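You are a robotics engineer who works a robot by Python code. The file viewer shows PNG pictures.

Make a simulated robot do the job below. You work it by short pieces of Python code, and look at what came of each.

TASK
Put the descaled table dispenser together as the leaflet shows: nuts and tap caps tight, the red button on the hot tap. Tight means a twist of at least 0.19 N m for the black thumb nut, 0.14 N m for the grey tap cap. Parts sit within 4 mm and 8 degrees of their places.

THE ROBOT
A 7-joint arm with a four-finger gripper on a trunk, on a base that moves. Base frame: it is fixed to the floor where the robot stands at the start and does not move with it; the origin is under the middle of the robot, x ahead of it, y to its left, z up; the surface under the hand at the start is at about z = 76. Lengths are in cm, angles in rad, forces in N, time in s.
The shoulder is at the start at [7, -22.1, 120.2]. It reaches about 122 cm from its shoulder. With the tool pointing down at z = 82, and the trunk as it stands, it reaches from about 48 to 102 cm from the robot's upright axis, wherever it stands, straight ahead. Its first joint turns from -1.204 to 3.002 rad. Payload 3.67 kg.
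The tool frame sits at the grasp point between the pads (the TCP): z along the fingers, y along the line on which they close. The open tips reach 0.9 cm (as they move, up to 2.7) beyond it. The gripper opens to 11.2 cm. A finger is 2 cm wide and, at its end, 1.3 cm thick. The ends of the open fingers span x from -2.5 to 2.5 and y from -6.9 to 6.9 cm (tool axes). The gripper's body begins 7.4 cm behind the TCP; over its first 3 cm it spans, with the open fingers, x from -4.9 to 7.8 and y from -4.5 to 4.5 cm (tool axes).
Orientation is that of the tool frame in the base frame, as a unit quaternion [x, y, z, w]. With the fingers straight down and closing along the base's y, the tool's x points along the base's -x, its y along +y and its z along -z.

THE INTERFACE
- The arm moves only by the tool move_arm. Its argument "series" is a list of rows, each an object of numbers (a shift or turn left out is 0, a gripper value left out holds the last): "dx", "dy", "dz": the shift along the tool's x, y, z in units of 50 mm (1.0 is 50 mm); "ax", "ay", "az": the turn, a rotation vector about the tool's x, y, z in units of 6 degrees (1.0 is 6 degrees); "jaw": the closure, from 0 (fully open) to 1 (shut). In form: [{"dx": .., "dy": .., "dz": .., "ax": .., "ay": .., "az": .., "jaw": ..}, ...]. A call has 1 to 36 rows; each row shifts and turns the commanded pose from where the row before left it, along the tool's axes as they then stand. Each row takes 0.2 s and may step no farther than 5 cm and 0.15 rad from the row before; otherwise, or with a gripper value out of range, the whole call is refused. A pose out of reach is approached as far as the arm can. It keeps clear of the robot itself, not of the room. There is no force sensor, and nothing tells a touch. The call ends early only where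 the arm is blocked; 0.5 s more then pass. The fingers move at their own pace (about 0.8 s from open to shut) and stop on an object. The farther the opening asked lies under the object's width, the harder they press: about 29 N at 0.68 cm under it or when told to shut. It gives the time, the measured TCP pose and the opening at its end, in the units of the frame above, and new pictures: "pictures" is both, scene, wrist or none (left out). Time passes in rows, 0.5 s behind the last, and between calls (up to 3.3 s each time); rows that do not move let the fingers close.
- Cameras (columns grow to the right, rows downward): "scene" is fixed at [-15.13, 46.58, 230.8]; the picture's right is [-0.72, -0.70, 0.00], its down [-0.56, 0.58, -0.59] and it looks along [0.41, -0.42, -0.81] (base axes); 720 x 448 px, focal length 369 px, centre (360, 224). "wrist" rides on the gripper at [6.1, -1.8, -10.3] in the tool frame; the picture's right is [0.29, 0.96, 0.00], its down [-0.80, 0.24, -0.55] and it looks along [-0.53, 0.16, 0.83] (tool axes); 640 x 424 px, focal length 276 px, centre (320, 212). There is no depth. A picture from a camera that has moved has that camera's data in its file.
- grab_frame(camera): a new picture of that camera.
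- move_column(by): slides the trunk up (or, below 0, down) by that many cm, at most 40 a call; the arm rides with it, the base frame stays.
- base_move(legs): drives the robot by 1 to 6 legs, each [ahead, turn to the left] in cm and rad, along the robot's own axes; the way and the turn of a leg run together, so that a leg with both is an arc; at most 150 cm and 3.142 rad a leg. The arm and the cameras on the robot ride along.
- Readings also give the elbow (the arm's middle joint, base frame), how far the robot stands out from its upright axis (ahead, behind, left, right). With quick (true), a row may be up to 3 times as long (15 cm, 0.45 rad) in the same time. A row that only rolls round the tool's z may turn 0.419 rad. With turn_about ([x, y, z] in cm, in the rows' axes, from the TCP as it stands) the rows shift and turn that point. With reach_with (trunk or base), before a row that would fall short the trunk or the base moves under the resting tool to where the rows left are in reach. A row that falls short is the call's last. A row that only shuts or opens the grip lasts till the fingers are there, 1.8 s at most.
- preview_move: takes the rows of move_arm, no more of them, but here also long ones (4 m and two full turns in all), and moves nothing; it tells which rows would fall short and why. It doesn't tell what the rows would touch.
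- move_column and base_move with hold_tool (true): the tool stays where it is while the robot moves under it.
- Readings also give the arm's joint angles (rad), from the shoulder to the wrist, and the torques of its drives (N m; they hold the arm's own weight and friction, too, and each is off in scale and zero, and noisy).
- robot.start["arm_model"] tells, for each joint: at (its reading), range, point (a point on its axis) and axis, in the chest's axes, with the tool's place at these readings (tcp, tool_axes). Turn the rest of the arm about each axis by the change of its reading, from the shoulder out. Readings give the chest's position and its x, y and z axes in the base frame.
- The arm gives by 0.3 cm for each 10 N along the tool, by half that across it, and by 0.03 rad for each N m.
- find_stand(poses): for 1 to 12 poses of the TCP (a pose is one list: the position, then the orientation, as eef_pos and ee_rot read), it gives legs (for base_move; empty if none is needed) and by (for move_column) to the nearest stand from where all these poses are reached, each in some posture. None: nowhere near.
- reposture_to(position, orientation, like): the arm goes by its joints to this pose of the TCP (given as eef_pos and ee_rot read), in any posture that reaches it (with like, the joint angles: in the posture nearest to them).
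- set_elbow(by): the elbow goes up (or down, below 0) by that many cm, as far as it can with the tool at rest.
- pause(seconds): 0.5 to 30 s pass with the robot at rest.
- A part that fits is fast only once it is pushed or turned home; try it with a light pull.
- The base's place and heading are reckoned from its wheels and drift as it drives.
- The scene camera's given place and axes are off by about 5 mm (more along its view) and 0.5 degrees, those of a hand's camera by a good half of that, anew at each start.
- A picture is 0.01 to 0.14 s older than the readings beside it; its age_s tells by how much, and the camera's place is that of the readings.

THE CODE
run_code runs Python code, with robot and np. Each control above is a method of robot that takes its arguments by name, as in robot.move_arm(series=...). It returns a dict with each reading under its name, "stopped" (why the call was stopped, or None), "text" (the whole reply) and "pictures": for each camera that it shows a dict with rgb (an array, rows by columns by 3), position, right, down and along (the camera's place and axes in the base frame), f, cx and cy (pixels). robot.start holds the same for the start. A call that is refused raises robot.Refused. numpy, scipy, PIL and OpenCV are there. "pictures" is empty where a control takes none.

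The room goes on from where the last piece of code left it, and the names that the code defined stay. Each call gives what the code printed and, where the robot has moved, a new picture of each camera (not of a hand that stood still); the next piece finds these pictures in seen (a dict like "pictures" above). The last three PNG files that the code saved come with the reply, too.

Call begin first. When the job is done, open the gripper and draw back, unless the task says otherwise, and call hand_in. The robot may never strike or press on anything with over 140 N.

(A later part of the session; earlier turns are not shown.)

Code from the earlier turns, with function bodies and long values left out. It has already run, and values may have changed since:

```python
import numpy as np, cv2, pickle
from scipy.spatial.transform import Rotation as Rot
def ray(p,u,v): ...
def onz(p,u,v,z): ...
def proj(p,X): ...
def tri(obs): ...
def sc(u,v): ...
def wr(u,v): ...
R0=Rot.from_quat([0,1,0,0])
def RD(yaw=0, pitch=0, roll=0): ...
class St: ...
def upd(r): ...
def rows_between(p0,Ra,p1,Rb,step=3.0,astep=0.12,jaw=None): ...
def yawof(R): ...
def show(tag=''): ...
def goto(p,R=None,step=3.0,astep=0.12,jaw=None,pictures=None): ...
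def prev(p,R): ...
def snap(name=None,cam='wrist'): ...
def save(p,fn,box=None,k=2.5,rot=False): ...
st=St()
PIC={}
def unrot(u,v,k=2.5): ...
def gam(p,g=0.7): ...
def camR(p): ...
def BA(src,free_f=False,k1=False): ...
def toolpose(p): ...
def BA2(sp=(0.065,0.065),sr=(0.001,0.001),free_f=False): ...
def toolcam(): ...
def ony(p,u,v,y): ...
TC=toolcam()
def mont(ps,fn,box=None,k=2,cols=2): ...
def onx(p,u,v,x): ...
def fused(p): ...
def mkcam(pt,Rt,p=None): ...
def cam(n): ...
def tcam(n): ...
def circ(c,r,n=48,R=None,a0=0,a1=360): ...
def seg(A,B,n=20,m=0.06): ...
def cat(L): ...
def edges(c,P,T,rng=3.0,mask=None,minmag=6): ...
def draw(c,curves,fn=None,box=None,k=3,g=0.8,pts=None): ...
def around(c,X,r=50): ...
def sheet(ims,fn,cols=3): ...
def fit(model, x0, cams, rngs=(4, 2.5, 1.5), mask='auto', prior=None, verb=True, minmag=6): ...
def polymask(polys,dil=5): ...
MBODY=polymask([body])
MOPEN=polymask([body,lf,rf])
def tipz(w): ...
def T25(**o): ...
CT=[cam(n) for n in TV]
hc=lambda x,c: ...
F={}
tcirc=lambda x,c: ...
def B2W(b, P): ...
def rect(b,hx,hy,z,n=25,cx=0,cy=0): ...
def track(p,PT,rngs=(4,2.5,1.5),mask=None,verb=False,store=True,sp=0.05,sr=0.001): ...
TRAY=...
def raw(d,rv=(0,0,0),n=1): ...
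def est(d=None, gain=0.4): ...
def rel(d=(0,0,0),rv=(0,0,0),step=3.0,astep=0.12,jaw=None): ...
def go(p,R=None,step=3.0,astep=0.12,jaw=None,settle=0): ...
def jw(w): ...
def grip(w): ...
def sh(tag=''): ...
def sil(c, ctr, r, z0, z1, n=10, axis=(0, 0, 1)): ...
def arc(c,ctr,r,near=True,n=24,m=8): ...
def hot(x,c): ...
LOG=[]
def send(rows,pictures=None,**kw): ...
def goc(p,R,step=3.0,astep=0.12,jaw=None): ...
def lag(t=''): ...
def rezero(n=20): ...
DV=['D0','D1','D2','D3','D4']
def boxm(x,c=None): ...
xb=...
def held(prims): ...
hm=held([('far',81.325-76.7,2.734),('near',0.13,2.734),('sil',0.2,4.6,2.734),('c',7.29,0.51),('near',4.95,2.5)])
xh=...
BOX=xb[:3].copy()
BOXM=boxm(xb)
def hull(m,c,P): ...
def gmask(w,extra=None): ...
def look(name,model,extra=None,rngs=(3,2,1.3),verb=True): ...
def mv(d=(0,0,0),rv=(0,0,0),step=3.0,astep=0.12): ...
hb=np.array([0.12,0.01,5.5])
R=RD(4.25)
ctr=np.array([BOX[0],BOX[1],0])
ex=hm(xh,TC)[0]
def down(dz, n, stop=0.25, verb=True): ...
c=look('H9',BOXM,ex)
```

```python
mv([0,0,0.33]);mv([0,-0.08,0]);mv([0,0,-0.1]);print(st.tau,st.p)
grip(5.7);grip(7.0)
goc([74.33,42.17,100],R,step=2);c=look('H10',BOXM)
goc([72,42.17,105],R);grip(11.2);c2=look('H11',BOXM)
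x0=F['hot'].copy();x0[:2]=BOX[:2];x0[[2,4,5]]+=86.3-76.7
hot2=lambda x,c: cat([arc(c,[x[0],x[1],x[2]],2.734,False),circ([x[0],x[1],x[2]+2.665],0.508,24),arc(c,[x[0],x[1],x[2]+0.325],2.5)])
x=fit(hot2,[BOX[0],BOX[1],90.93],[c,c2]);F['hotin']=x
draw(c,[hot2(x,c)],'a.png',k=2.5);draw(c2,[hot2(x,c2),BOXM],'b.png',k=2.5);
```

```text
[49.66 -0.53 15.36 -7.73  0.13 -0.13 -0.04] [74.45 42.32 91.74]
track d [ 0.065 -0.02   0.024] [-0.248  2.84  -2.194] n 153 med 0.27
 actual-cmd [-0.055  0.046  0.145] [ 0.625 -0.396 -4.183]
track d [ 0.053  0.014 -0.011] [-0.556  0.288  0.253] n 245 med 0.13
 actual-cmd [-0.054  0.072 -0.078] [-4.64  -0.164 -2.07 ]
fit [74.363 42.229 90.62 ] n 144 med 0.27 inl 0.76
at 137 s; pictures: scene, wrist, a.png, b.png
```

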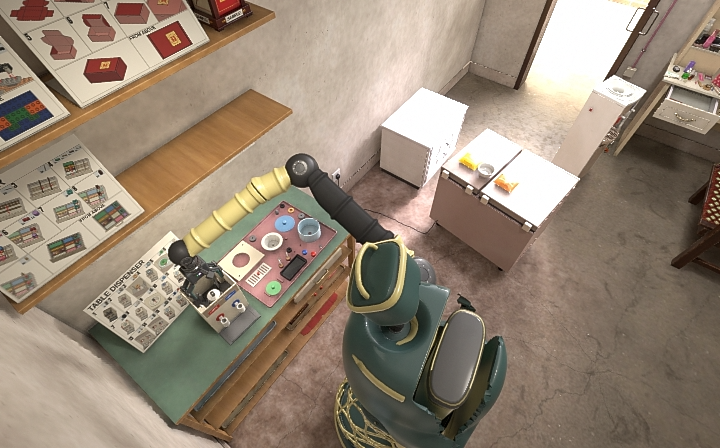

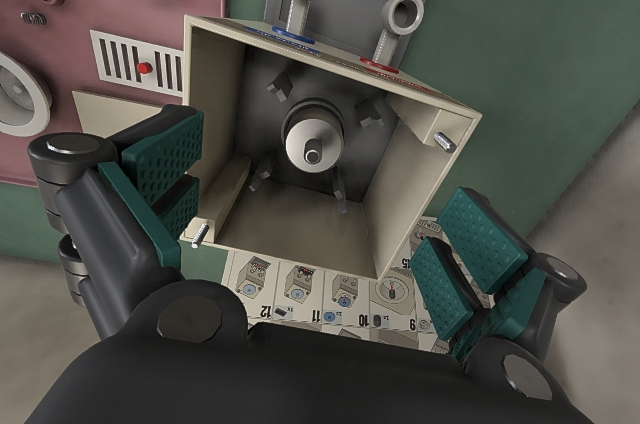

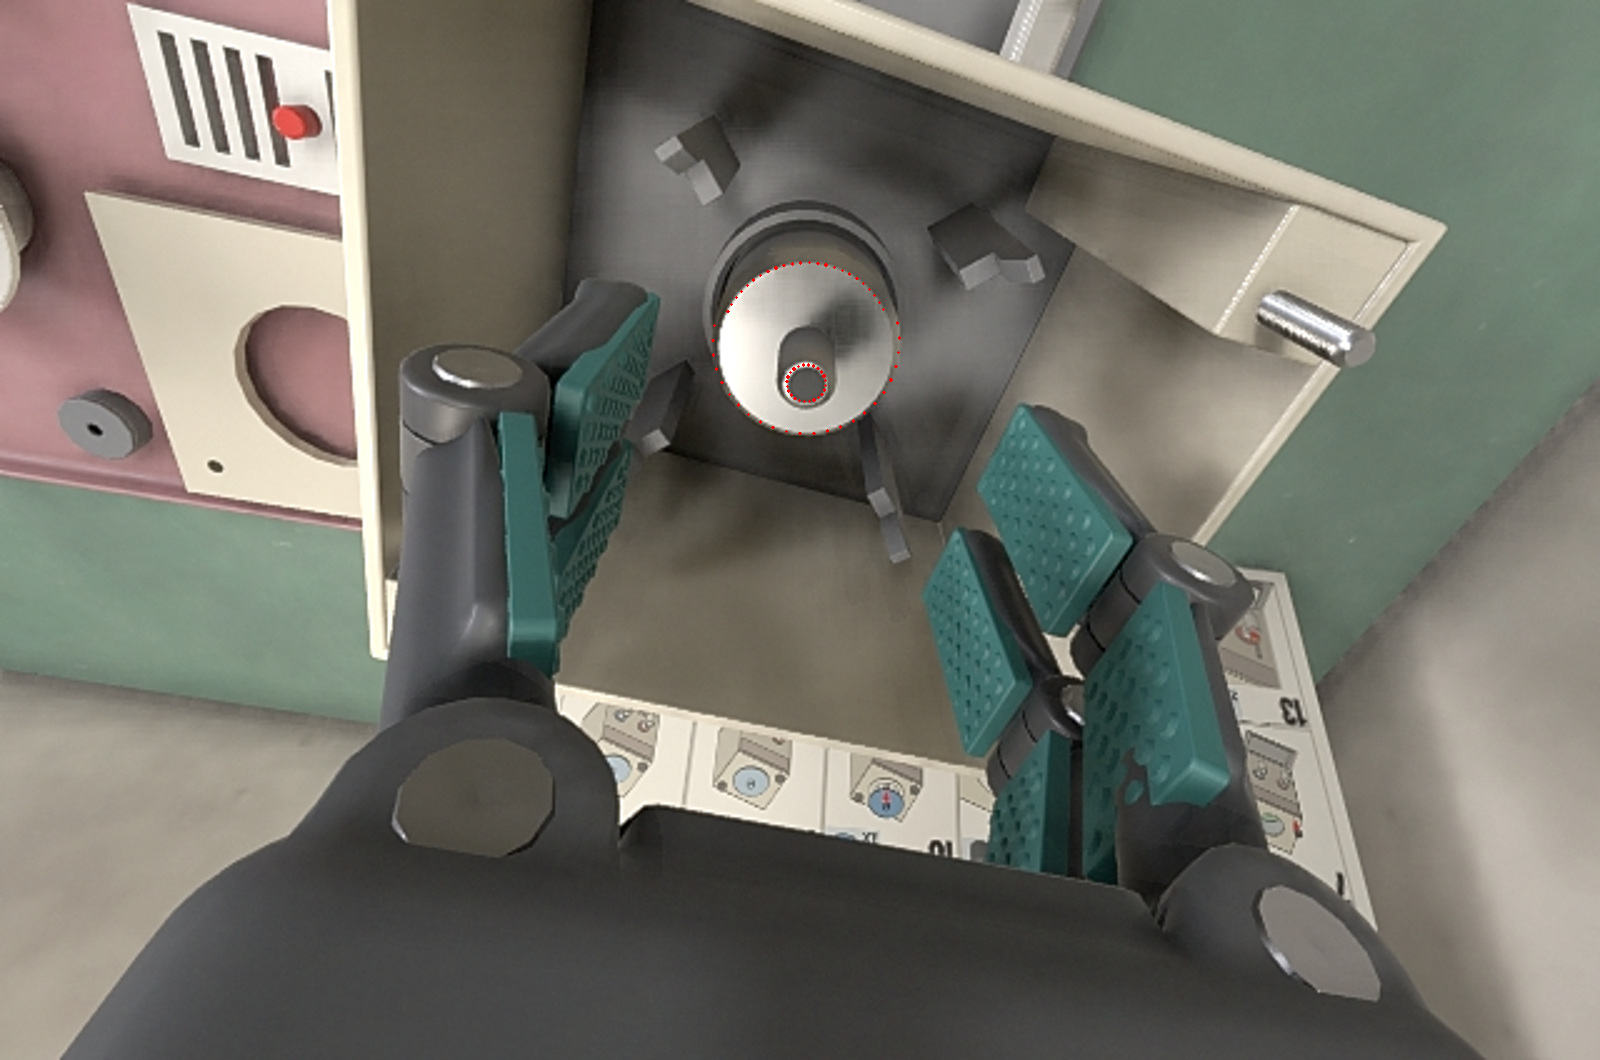

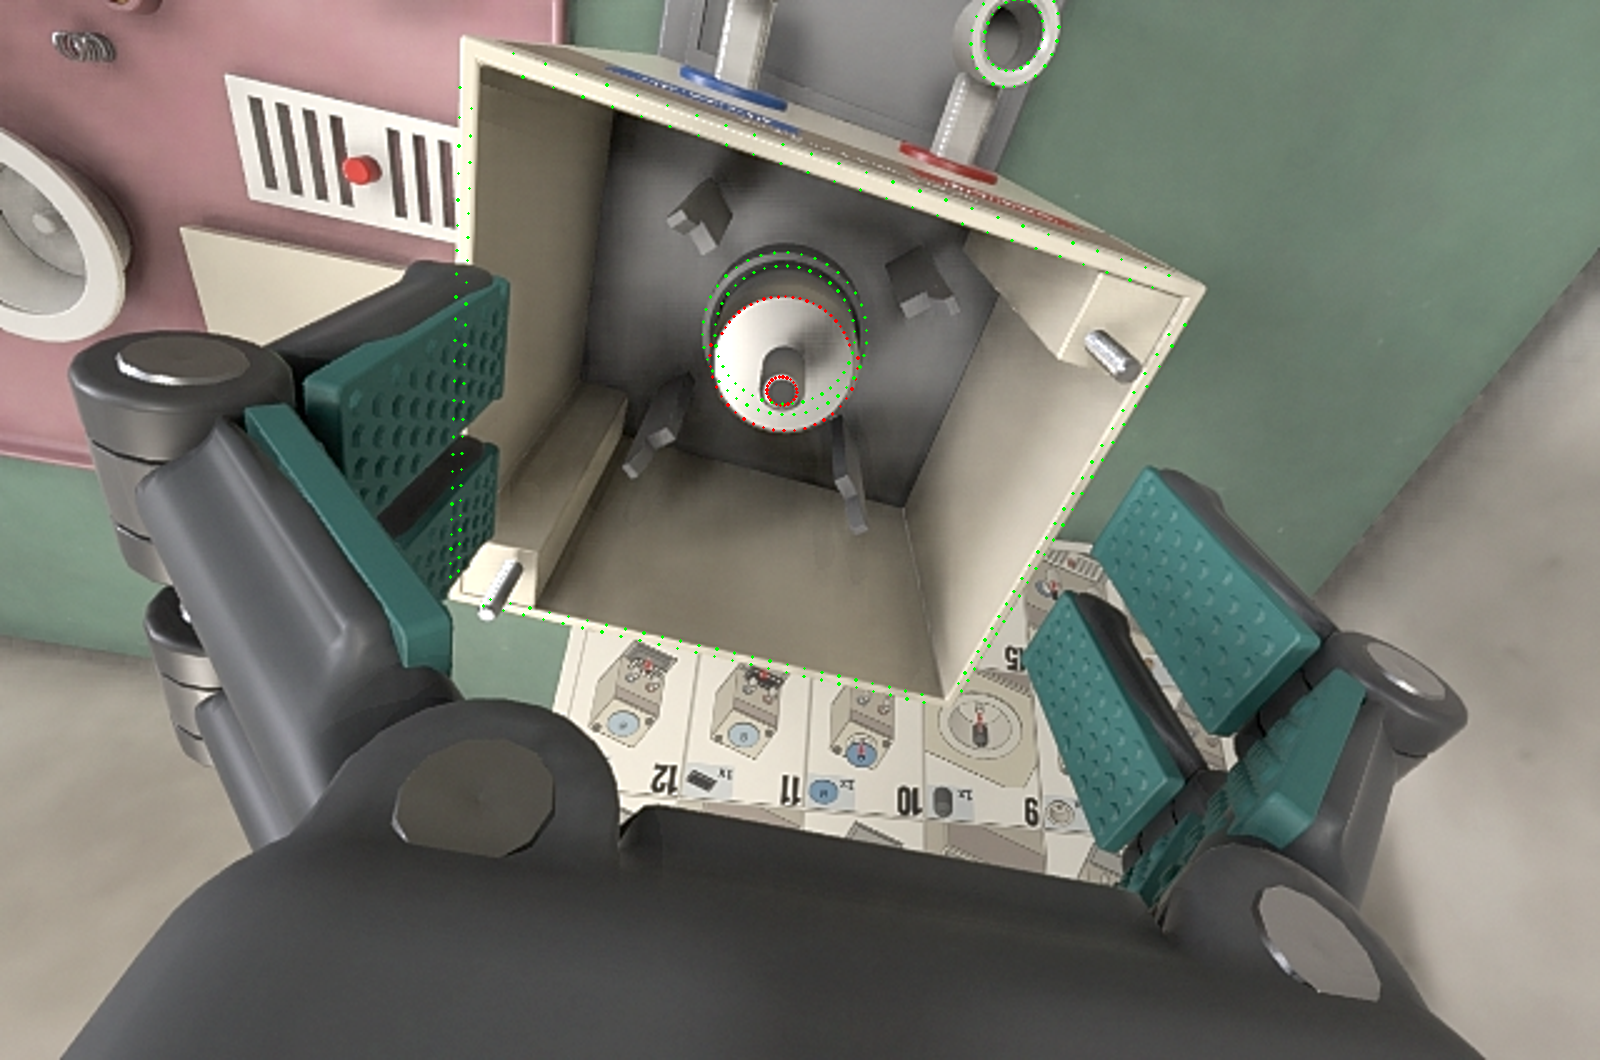

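```python
goc([74,25,108],R);goc([85,6,97],R);goc([96,3.5,86],RD(9));grip(3.2)
print('tip',tipz(3.2))
goc([96,3.5,80.0],RD(9),step=2)
down(0.15,8,stop=0.22)
mv([0,0,3]);goc([96,3.5,86],RD(9));grip(11.2)
goc([94,-13,88],RD(9));look('R0',TRAY)
goc([96,-12,88],RD(99),astep=0.14);look('R1',TRAY)
save(gam(PIC['R0']),'a.png');save(gam(PIC['R1']),'b.png')
```

```text
tip 2.6964901474504455
 cmd z 79.85 read z 79.84 lag [-0.23 -0.07 -0.01] rot [ 1.837  2.151 -2.922] tau [48.26 -4.57 13.9  -5.58  0.   -0.13  0.04]
 cmd z 79.70 read z 79.64 lag [-0.14 -0.17 -0.06] rot [ 1.837  2.151 -2.922] tau [48.4  -4.93 13.97 -6.03  0.   -0.04  0.07]
 cmd z 79.55 read z 79.53 lag [-0.19 -0.21 -0.02] rot [ 1.837  2.151 -2.922] tau [48.46 -4.92 13.75 -6.23 -0.06  0.04  0.08]
 cmd z 79.40 read z 79.44 lag [-0.18 -0.1   0.04] rot [ 1.837  2.151 -2.922] tau [47.52 -4.91 13.77 -6.69  0.02 -0.01  0.02]
 cmd z 79.25 read z 79.35 lag [-0.12 -0.17  0.1 ] rot [ 1.837  2.151 -2.922] tau [47.95 -4.27 14.22 -6.12 -0.09 -0.11  0.09]
 cmd z 79.10 read z 79.13 lag [-0.07 -0.21  0.03] rot [-0.    -0.    -2.922] tau [46.75 -5.36 12.65 -5.8   0.09  0.02  0.11]
 cmd z 78.95 read z 79.12 lag [-0.07 -0.21  0.17] rot [-0.    -0.    -2.922] tau [43.31 -5.26 12.41 -5.25  0.42  0.07  0.11]
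 cmd z 78.80 read z 79.12 lag [-0.07 -0.2   0.32] rot [-0.    -0.    -2.922] tau [41.97 -6.   11.66 -3.9   0.52  0.24  0.  ]
track d [-0.02   0.029 -0.02 ] [-0.377 -0.974 -0.442] n 105 med 0.23
 actual-cmd [-0.208 -0.153  0.152] [ 1.337 -1.916 -2.623]
track d [-0.051  0.033  0.04 ] [-0.151  0.043 -0.064] n 88 med 0.20
 actual-cmd [-0.189 -0.133  0.021] [-2.957  6.107  0.475]
at 157 s; pictures: scene, wrist, a.png, b.png
```

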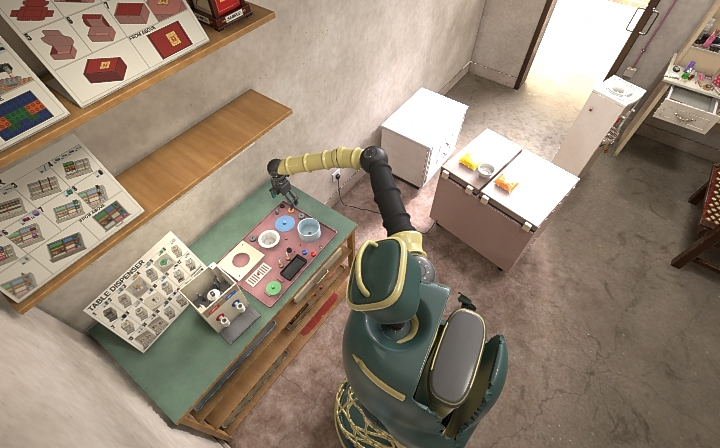

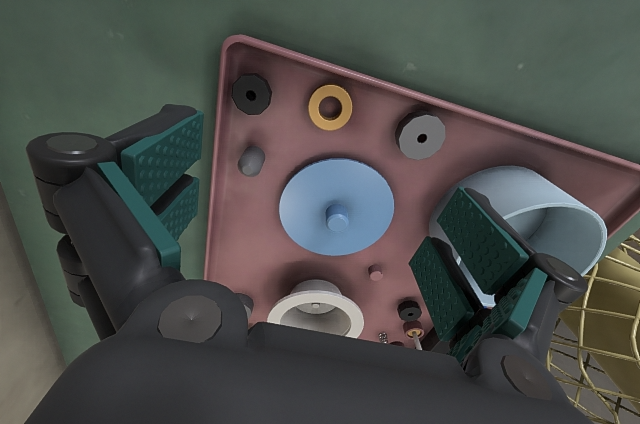

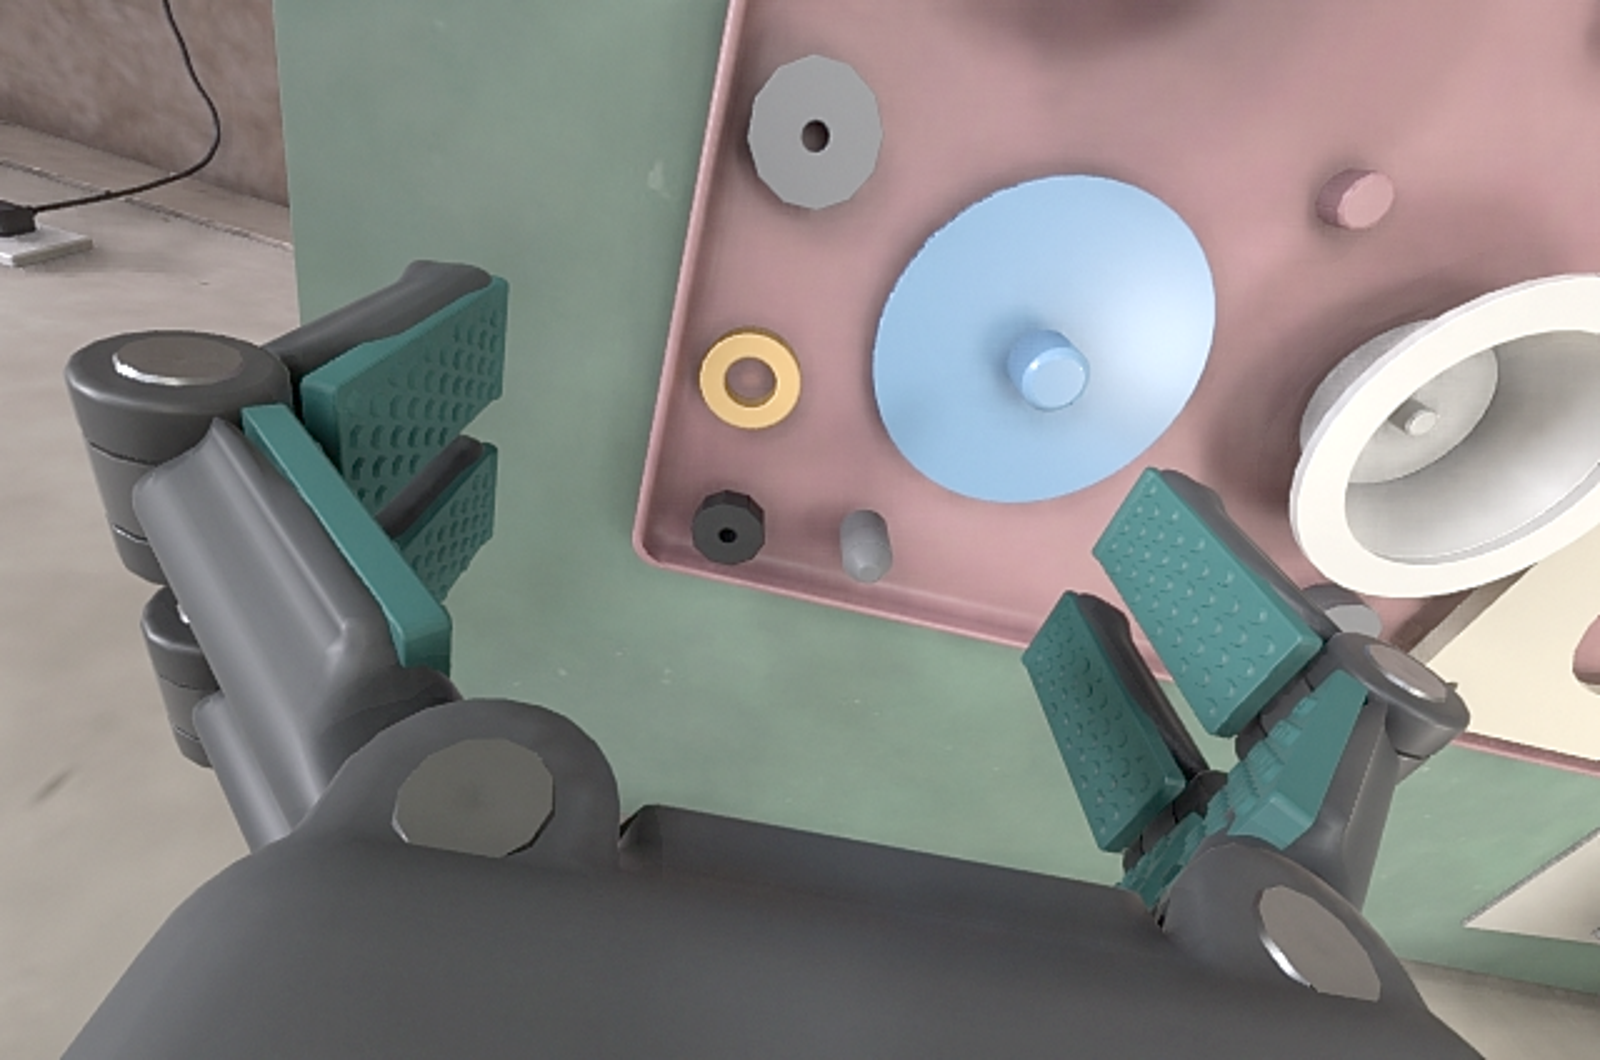

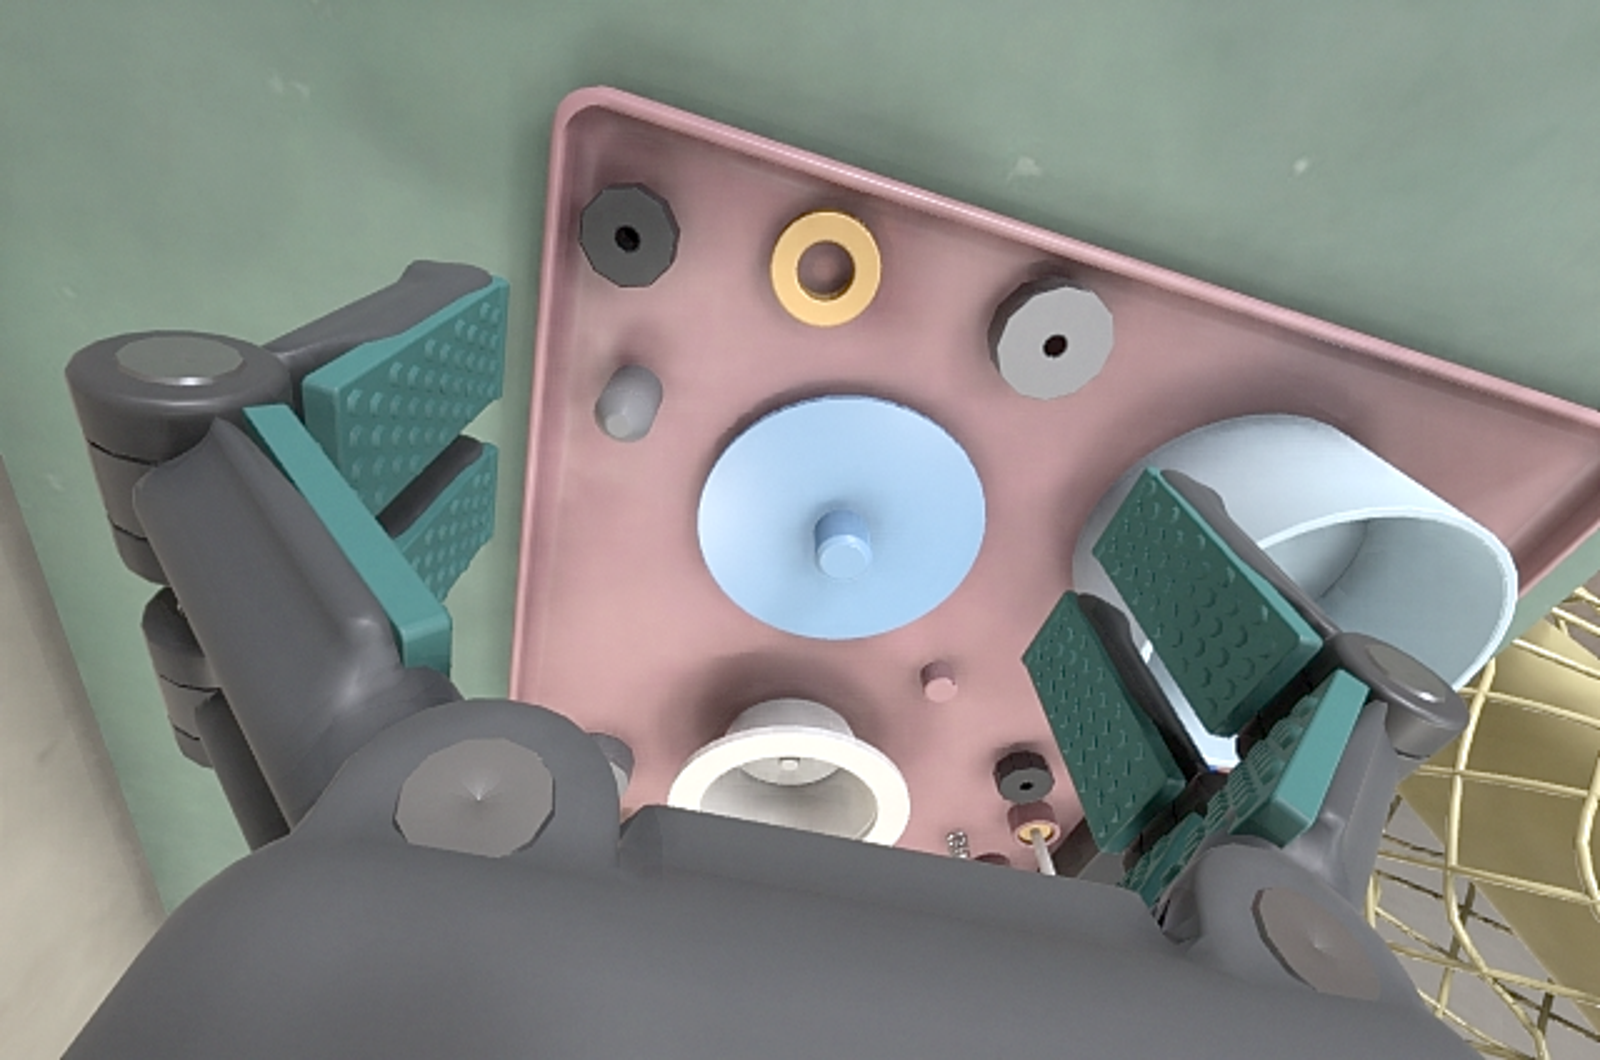

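```python
HIST=[]
_send0=send
def send(rows,pictures=None,**kw):
    r=_send0(rows,pictures,**kw)
    HIST.append([st.cp.copy(),st.cR,st.p.copy(),st.R]);return r
def rezero(n=12):
    H=HIST[-n:]
    dr=np.median([(h[3]*h[1].inv()).as_rotvec() for h in H],0);dp=np.median([h[2]-h[0] for h in H],0)
    print('rezero',dp,dr*1000);st.cp=st.cp+dp;st.cR=Rot.from_rotvec(dr)*st.cR;HIST.clear()
print([(l[0].round(2).tolist(),(l[1]*1000).round().tolist()) for l in LOG[-30:]])
CR=CT+[cam('R0'),cam('R1'),cam('H0'),cam('H1')]
F['tray']=x=fit(lambda x,c: rect(x[:3],x[3],x[4],x[5],n=50),[82.0,6.5,0.165,18.2,26.3,77.3],CR,rngs=(10,6,4,2))
def deca(x,c=None,n=10,m=4):
    V=[np.array([x[0]+x[3]*np.cos(x[4]+i*2*np.pi/n),x[1]+x[3]*np.sin(x[4]+i*2*np.pi/n),x[2]]) for i in range(n+1)]
    return cat([seg(V[i],V[i+1],m,0.2) for i in range(n)])
for k,x0 in dict(capA=[95.65,11,77.98,1.7],capB=[88.96,-15.26,77.95,1.7],nutA=[77.06,2.55,77.9,1.45],nutB=[101.44,-12.58,78,1.45]).items():
    cs=[c for c in CR if np.linalg.norm(c['position']-x0[:3])<30]
    best=None
    for a in np.radians([0,9,18,27]):
        xx=fit(deca,x0+[a],cs,verb=False,rngs=(3,2,1.2))
        sc_=np.mean(np.concatenate([np.minimum(np.abs(((proj(c,deca(xx)[0])-e[0])*e[1]).sum(1)[e[2]]),1) for c in cs for e in [edges(c,*deca(xx),1.2,MOPEN)]]))
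        if best is None or sc_<best[0]: best=(sc_,xx)
    F[k]=best[1];print(k,best,np.degrees(best[1][4])%36)
    F[k+'h']=fit(hc,list(F[k][:3])+[0.35],cs,rngs=(2,1.2))
F['ring']=fit(hc,F['ring'],CR);F['ringin']=fit(hc,F['ringin'],CR,rngs=(2,1.2))
cv=[rect(x[:3],*x[3:],n=100)]+[deca(F[k]) for k in('capA','capB','nutA','nutB')]+[hc(F['ring'],0),hc(F['ringin'],0)]
draw(cam('R0'),cv,'a.png',box=(230,0,430,250),k=5);draw(cam('R1'),cv,'b.png',box=(190,20,470,220),k=5)
def tray_uv(P): 
    b=F['tray'];d=np.array(P[:2])-b[:2];return np.array([d[0]*np.cos(b[2])+d[1]*np.sin(b[2]),-d[0]*np.sin(b[2])+d[1]*np.cos(b[2])])
for k in('ring','capA','capB','nutB','lid'): print(k,tray_uv(F[k]))
```

```text
[([0.05, 0.04, -0.13], [0.0, -2.0, -2.0]), ([0.07, 0.01, 0.0], [-2.0, -2.0, -2.0]), ([0.04, -0.1, 0.07], [0.0, -2.0, -2.0]), ([0.03, -0.07, 0.26], [-2.0, -4.0, -4.0]), ([0.04, -0.09, -0.06], [-2.0, -2.0, -2.0]), ([0.02, 0.1, -0.09], [-2.0, -2.0, -2.0]), ([0.02, 0.1, 0.01], [-2.0, -2.0, -2.0]), ([-0.03, 0.15, -0.01], [-2.0, -2.0, -2.0]), ([-0.0, 0.14, -0.03], [-2.0, -2.0, -2.0]), ([-0.11, 0.07, 0.08], [0.0, -2.0, -2.0]), ([-0.01, 0.21, -0.03], [-4.0, -2.0, -2.0]), ([-0.13, 0.03, -0.04], [-4.0, -0.0, -2.0]), ([-0.16, -0.03, 0.07], [-0.0, 2.0, -0.0]), ([-0.12, -0.23, 0.21], [-4.0, -0.0, -2.0]), ([-0.23, -0.23, 0.09], [-0.0, 2.0, -3.0]), ([-0.11, -0.18, -0.15], [2.0, 2.0, -3.0]), ([-0.3, -0.17, 0.05], [2.0, 2.0, -3.0]), ([-0.23, -0.07, -0.01], [2.0, 2.0, -3.0]), ([-0.14, -0.17, -0.06], [2.0, 2.0, -3.0]), ([-0.19, -0.21, -0.02], [2.0, 2.0, -3.0]), ([-0.18, -0.1, 0.04], [2.0, 2.0, -3.0]), ([-0.12, -0.17, 0.1], [2.0, 2.0, -3.0]), ([-0.07, -0.21, 0.03], [-0.0, -0.0, -3.0]), ([-0.07, -0.21, 0.17], [-0.0, -0.0, -3.0]), ([-0.07, -0.2, 0.32], [-0.0, -0.0, -3.0]), ([-0.13, -0.18, 0.1], [2.0, 2.0, -3.0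]), ([-0.15, -0.25, -0.03], [2.0, 2.0, -3.0]), ([-0.16, -0.21, -0.04], [-0.0, 0.0, -3.0]), ([-0.18, -0.2, 0.18], [0.0, -0.0, -1.0]), ([-0.14, -0.14, -0.06], [-3.0, 5.0, 0.0])]
fit [81.876  6.076  0.167 18.182 24.968 77.816] n 1336 med 0.35 inl 0.67
capA (np.float64(0.2504633667525781), array([95.639, 10.933, 78.03 ,  1.755,  0.005])) 0.2758647902266393
fit [95.659 10.978 77.979  0.349] n 120 med 0.06 inl 1.00
capB (np.float64(0.3226910854521508), array([ 88.926, -15.267,  78.003,   1.768,   0.441])) 25.287338949841324
fit [ 88.923 -15.251  78.008   0.356] n 240 med 0.14 inl 0.96
nutA (np.float64(0.44117685692985664), array([77.05 ,  2.53 , 78.165,  1.357,  0.652])) 1.3818688331337157
fit [77.052  2.527 78.115  0.339] n 479 med 0.35 inl 0.71
nutB (np.float64(0.2259089719983835), array([101.452, -12.588,  78.059,   1.349,  -0.137])) 28.13904734328991
fit [101.441 -12.6    78.05    0.329] n 180 med 0.12 inl 1.00
fit [ 96.048 -14.075  77.413   1.596] n 502 med 0.17 inl 0.95
fit [ 96.046 -14.068  77.423   0.848] n 492 med 0.17 inl 0.94
ring [ 10.62  -22.229]
capA [14.379  2.498]
capB [  3.4   -22.219]
nutB [ 16.196 -21.662]
lid [  7.373 -13.674]
at 157 s; pictures: a.png, b.png
```

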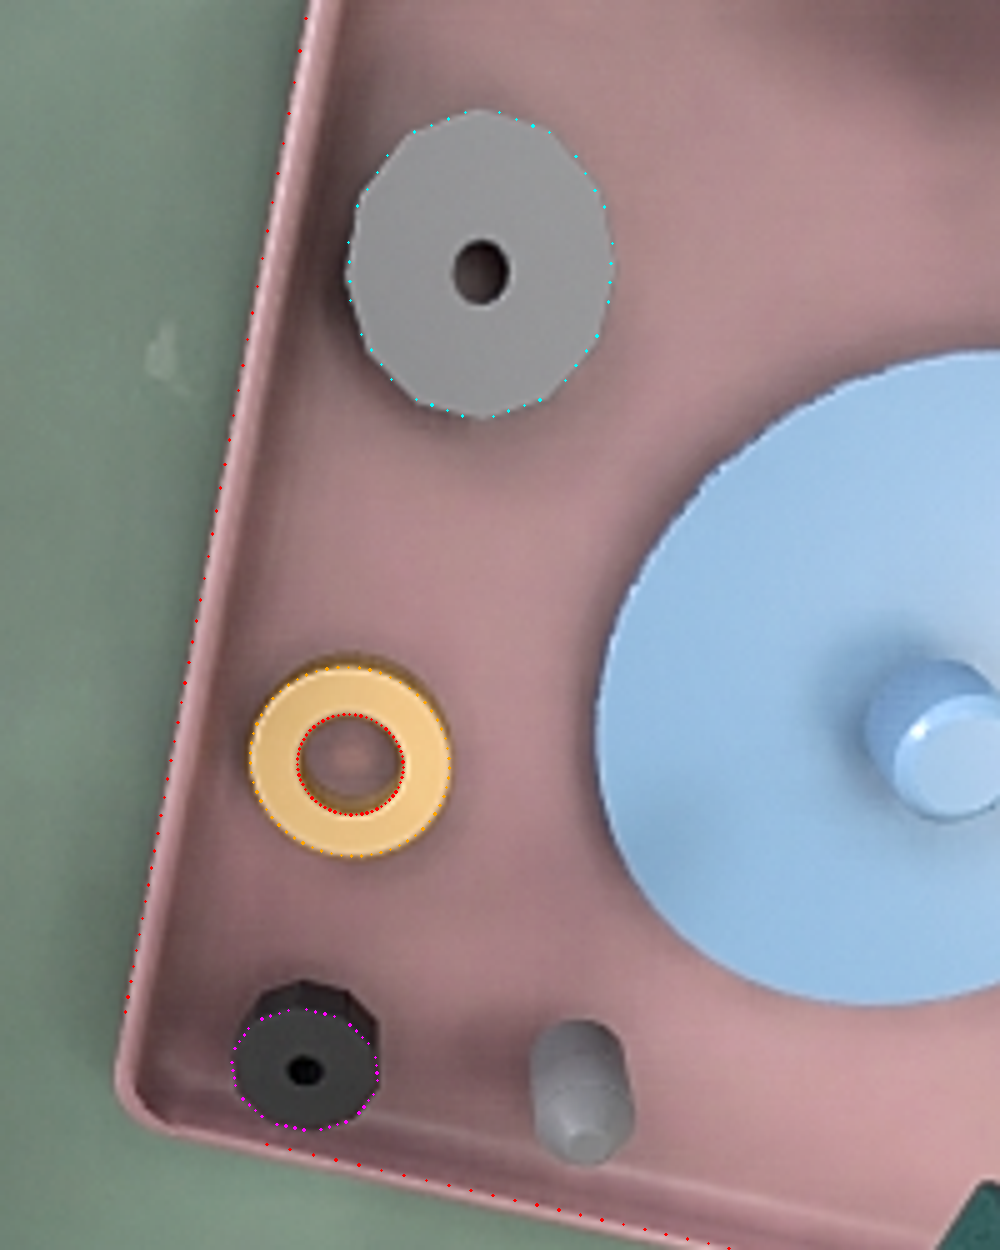

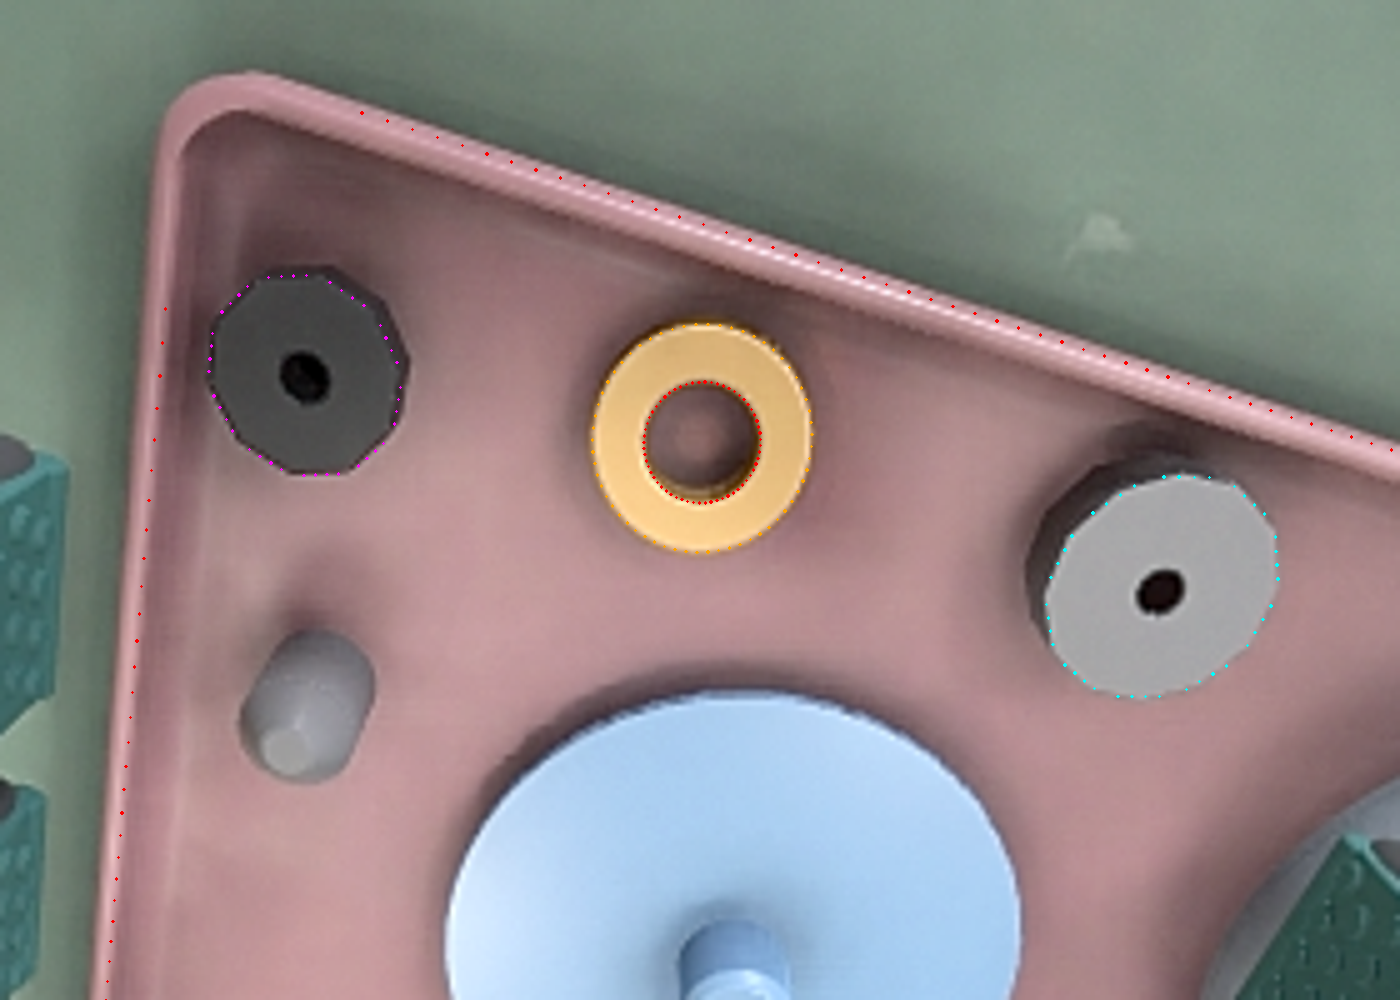

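```python
st.cR=Rot.from_rotvec([0.0,0.001,-0.002])*st.cR;st.cp=st.cp+[-0.17,-0.17,0.02]
TRAY2=cat([hc(F[k],0) for k in('cuprim','cupin','lid','coldhole','ring','ringin')]+[tcirc(F['green'],0),rect(F['grid'][:3],*F['grid'][3:]),rect(F['plate'][:3],*F['plate'][3:])])
def at(X,h,R):
    # TCP position that puts the tool point h at X
    return np.array(X,float)-R.apply(h)
def foot(pt,Rt,w,z):
    L=[]
    for sy in(1,-1):
        for x0,x1 in((0.6,2.6),(-2.4,-0.4)):
            C=[pt+Rt.apply([x,sy*y,0]) for x,y in((x0,w/2),(x1,w/2),(x1,w/2+1.3),(x0,w/2+1.3))]
            for q in C: q[2]=z
            L+=[seg(C[i],C[(i+1)%4],10,0) for i in range(4)]
    return cat(L)
R=RD(9.5+90+2);grip(3.9)
P=at([F['ring'][0],F['ring'][1],82],[0.85,0,0],R);goc(P,R,step=2)
c=look('R2',TRAY2)
x=fit(hc,F['ring'],[c],mask=gmask(3.9),prior=np.array([1,1,.01,.01]));print('ring in tool',c['Rt'].inv().apply(x[:3]-c['pt']))
draw(cam('R1'),[foot(c['pt'],c['Rt'],3.9,76.7),foot(c['pt'],c['Rt'],3.9,77.5)],'a.png',box=(190,20,470,220),k=5)
draw(c,[hc(x,0),foot(c['pt'],c['Rt'],3.9,76.7)],'b.png',box=(190,60,470,300),k=5)
```

```text
track d [ 0.022 -0.004 -0.047] [-0.805 -0.363 -0.037] n 136 med 0.11
 actual-cmd [ 0.056  0.056 -0.033] [ 1.3    5.198 -3.772]
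fit [ 96.046 -14.081  77.413   1.587] n 64 med 0.10 inl 1.00
ring in tool [0.91  0.044 4.552]
at 159 s; pictures: scene, wrist, a.png, b.png
```

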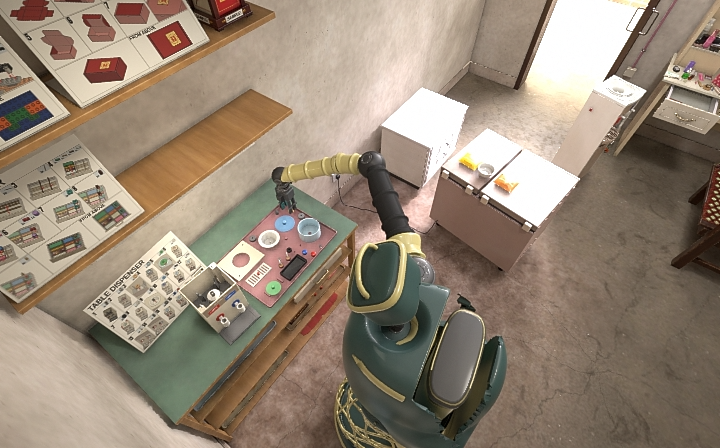

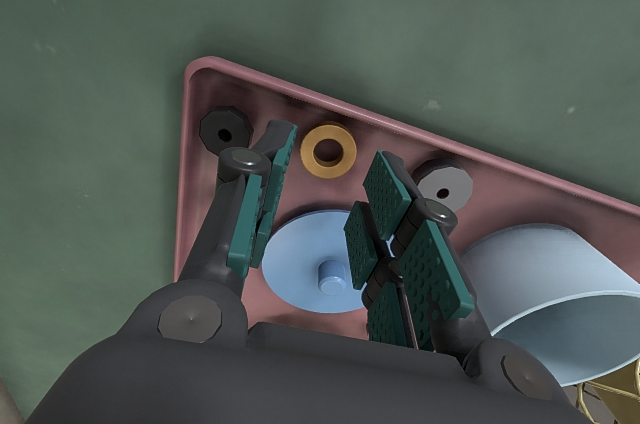

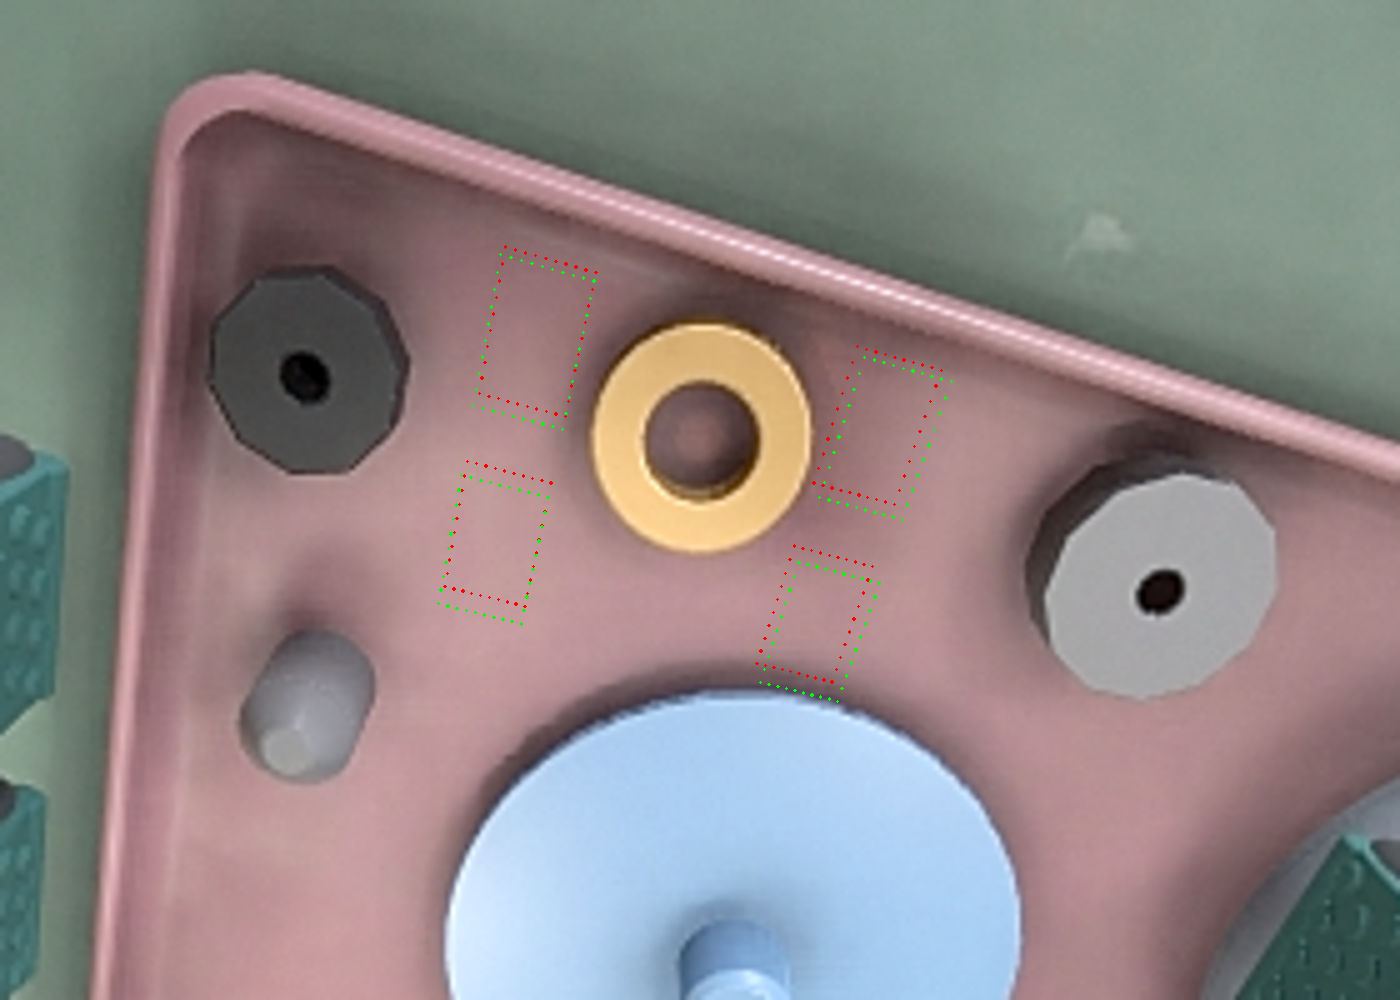

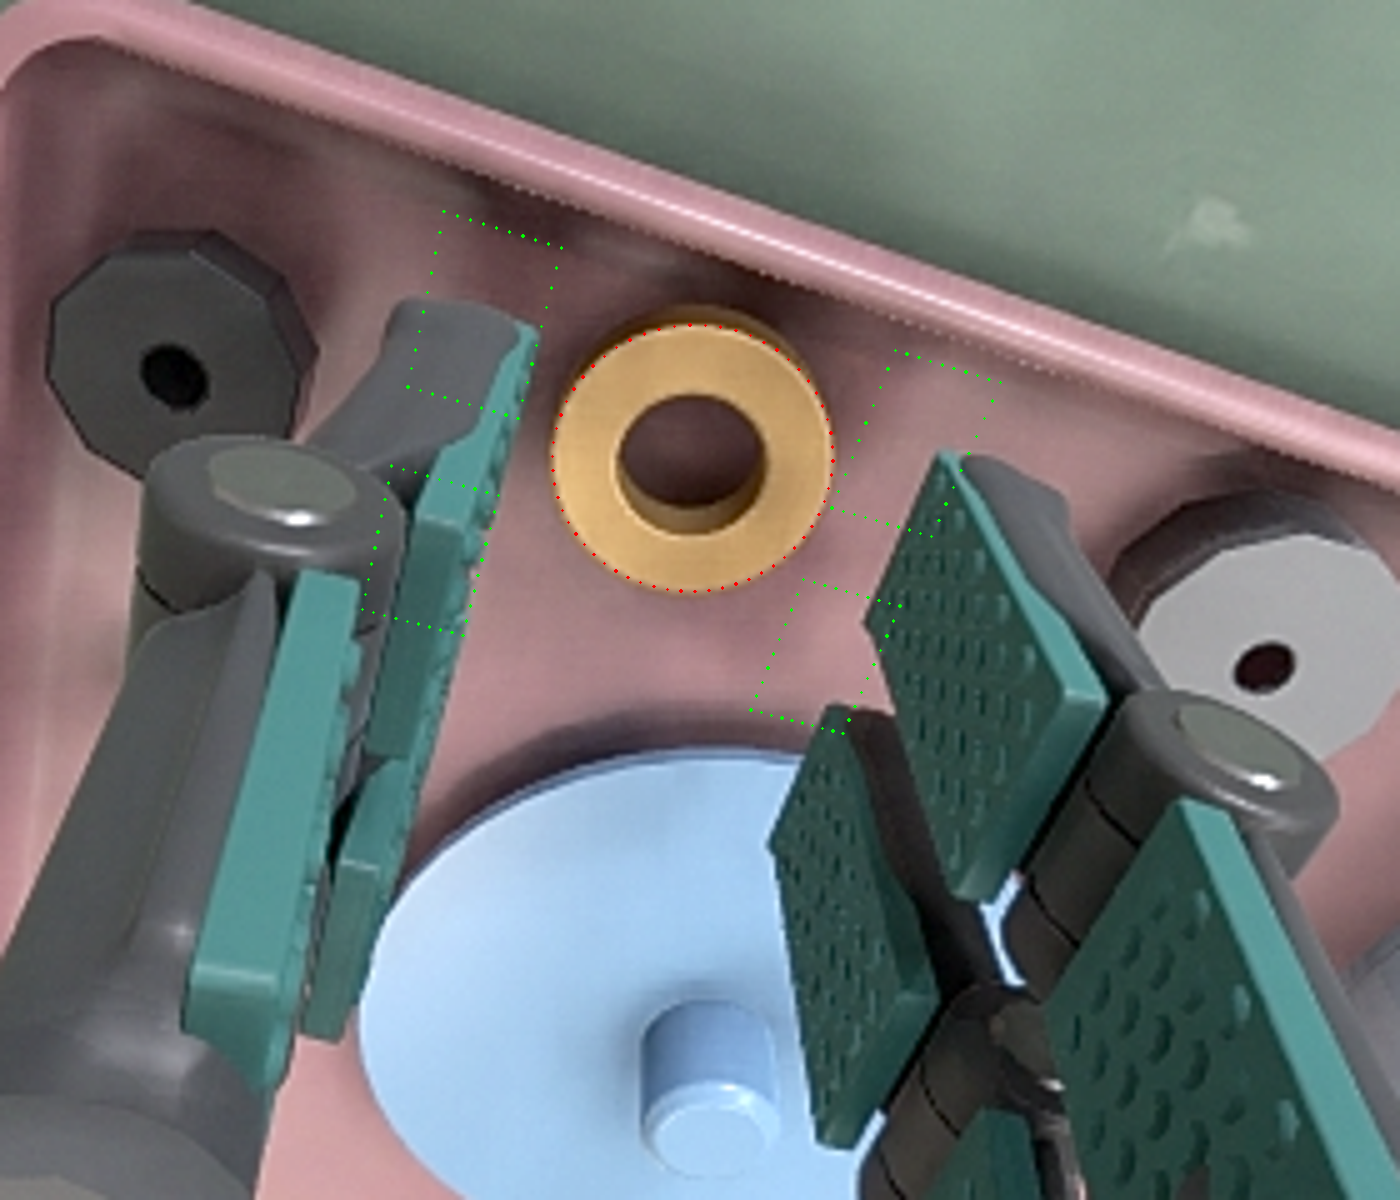

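```python
def lower(z,dz=0.3,fmax=2.5,lagmax=0.3,verb=True,base=None):
    # lower to commanded height z in steps; stop on a drop of the shoulder torque
    T=[] if base is None else [base];out=[]
    while st.cp[2]>z+1e-6:
        mv([0,0,-min(dz,st.cp[2]-z)]);l=st.p-st.cp
        f=(np.median(T)-st.tau[0]) if T else 0
        out.append('%.2f/%.2f/%.1f'%(st.cp[2],l[2],f))
        if f>fmax or l[2]>lagmax:
            st.base=np.median(T) if T else st.tau[0]
            if verb: print('CONTACT',' '.join(out),'lag',l)
            return True
        if f<1.0: T.append(st.tau[0])
    st.base=np.median(T)
    if verb: print('free',' '.join(out),'lag',st.p-st.cp)
    return False
mv(R.apply([0.1,0.04,0])+[0,0,-1.2])
hit=lower(79.3,0.3)
c=look('R3',TRAY2)
if not hit:
    print(grip(3.4),grip(2.6));snap('R4')
    mv([0,0,2.5],step=1);snap('R5')
sheet([draw(cam(n),[],box=(200,70,450,280),k=3) for n in('R3','R4','R5') if n in PIC],'a.png',2)
```

```text
free 80.50/-0.05/0.0 80.20/-0.15/-0.3 79.90/0.02/0.5 79.60/-0.05/0.1 79.30/0.00/0.1 lag [ 0.071 -0.042  0.   ]
track d [-0.04  -0.018  0.013] [-0.049 -0.129 -0.086] n 126 med 0.13
 actual-cmd [ 0.022 -0.013  0.025] [ 0.926  4.175 -3.711]
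3.4 3.19
at 166 s; pictures: scene, wrist, a.png
```

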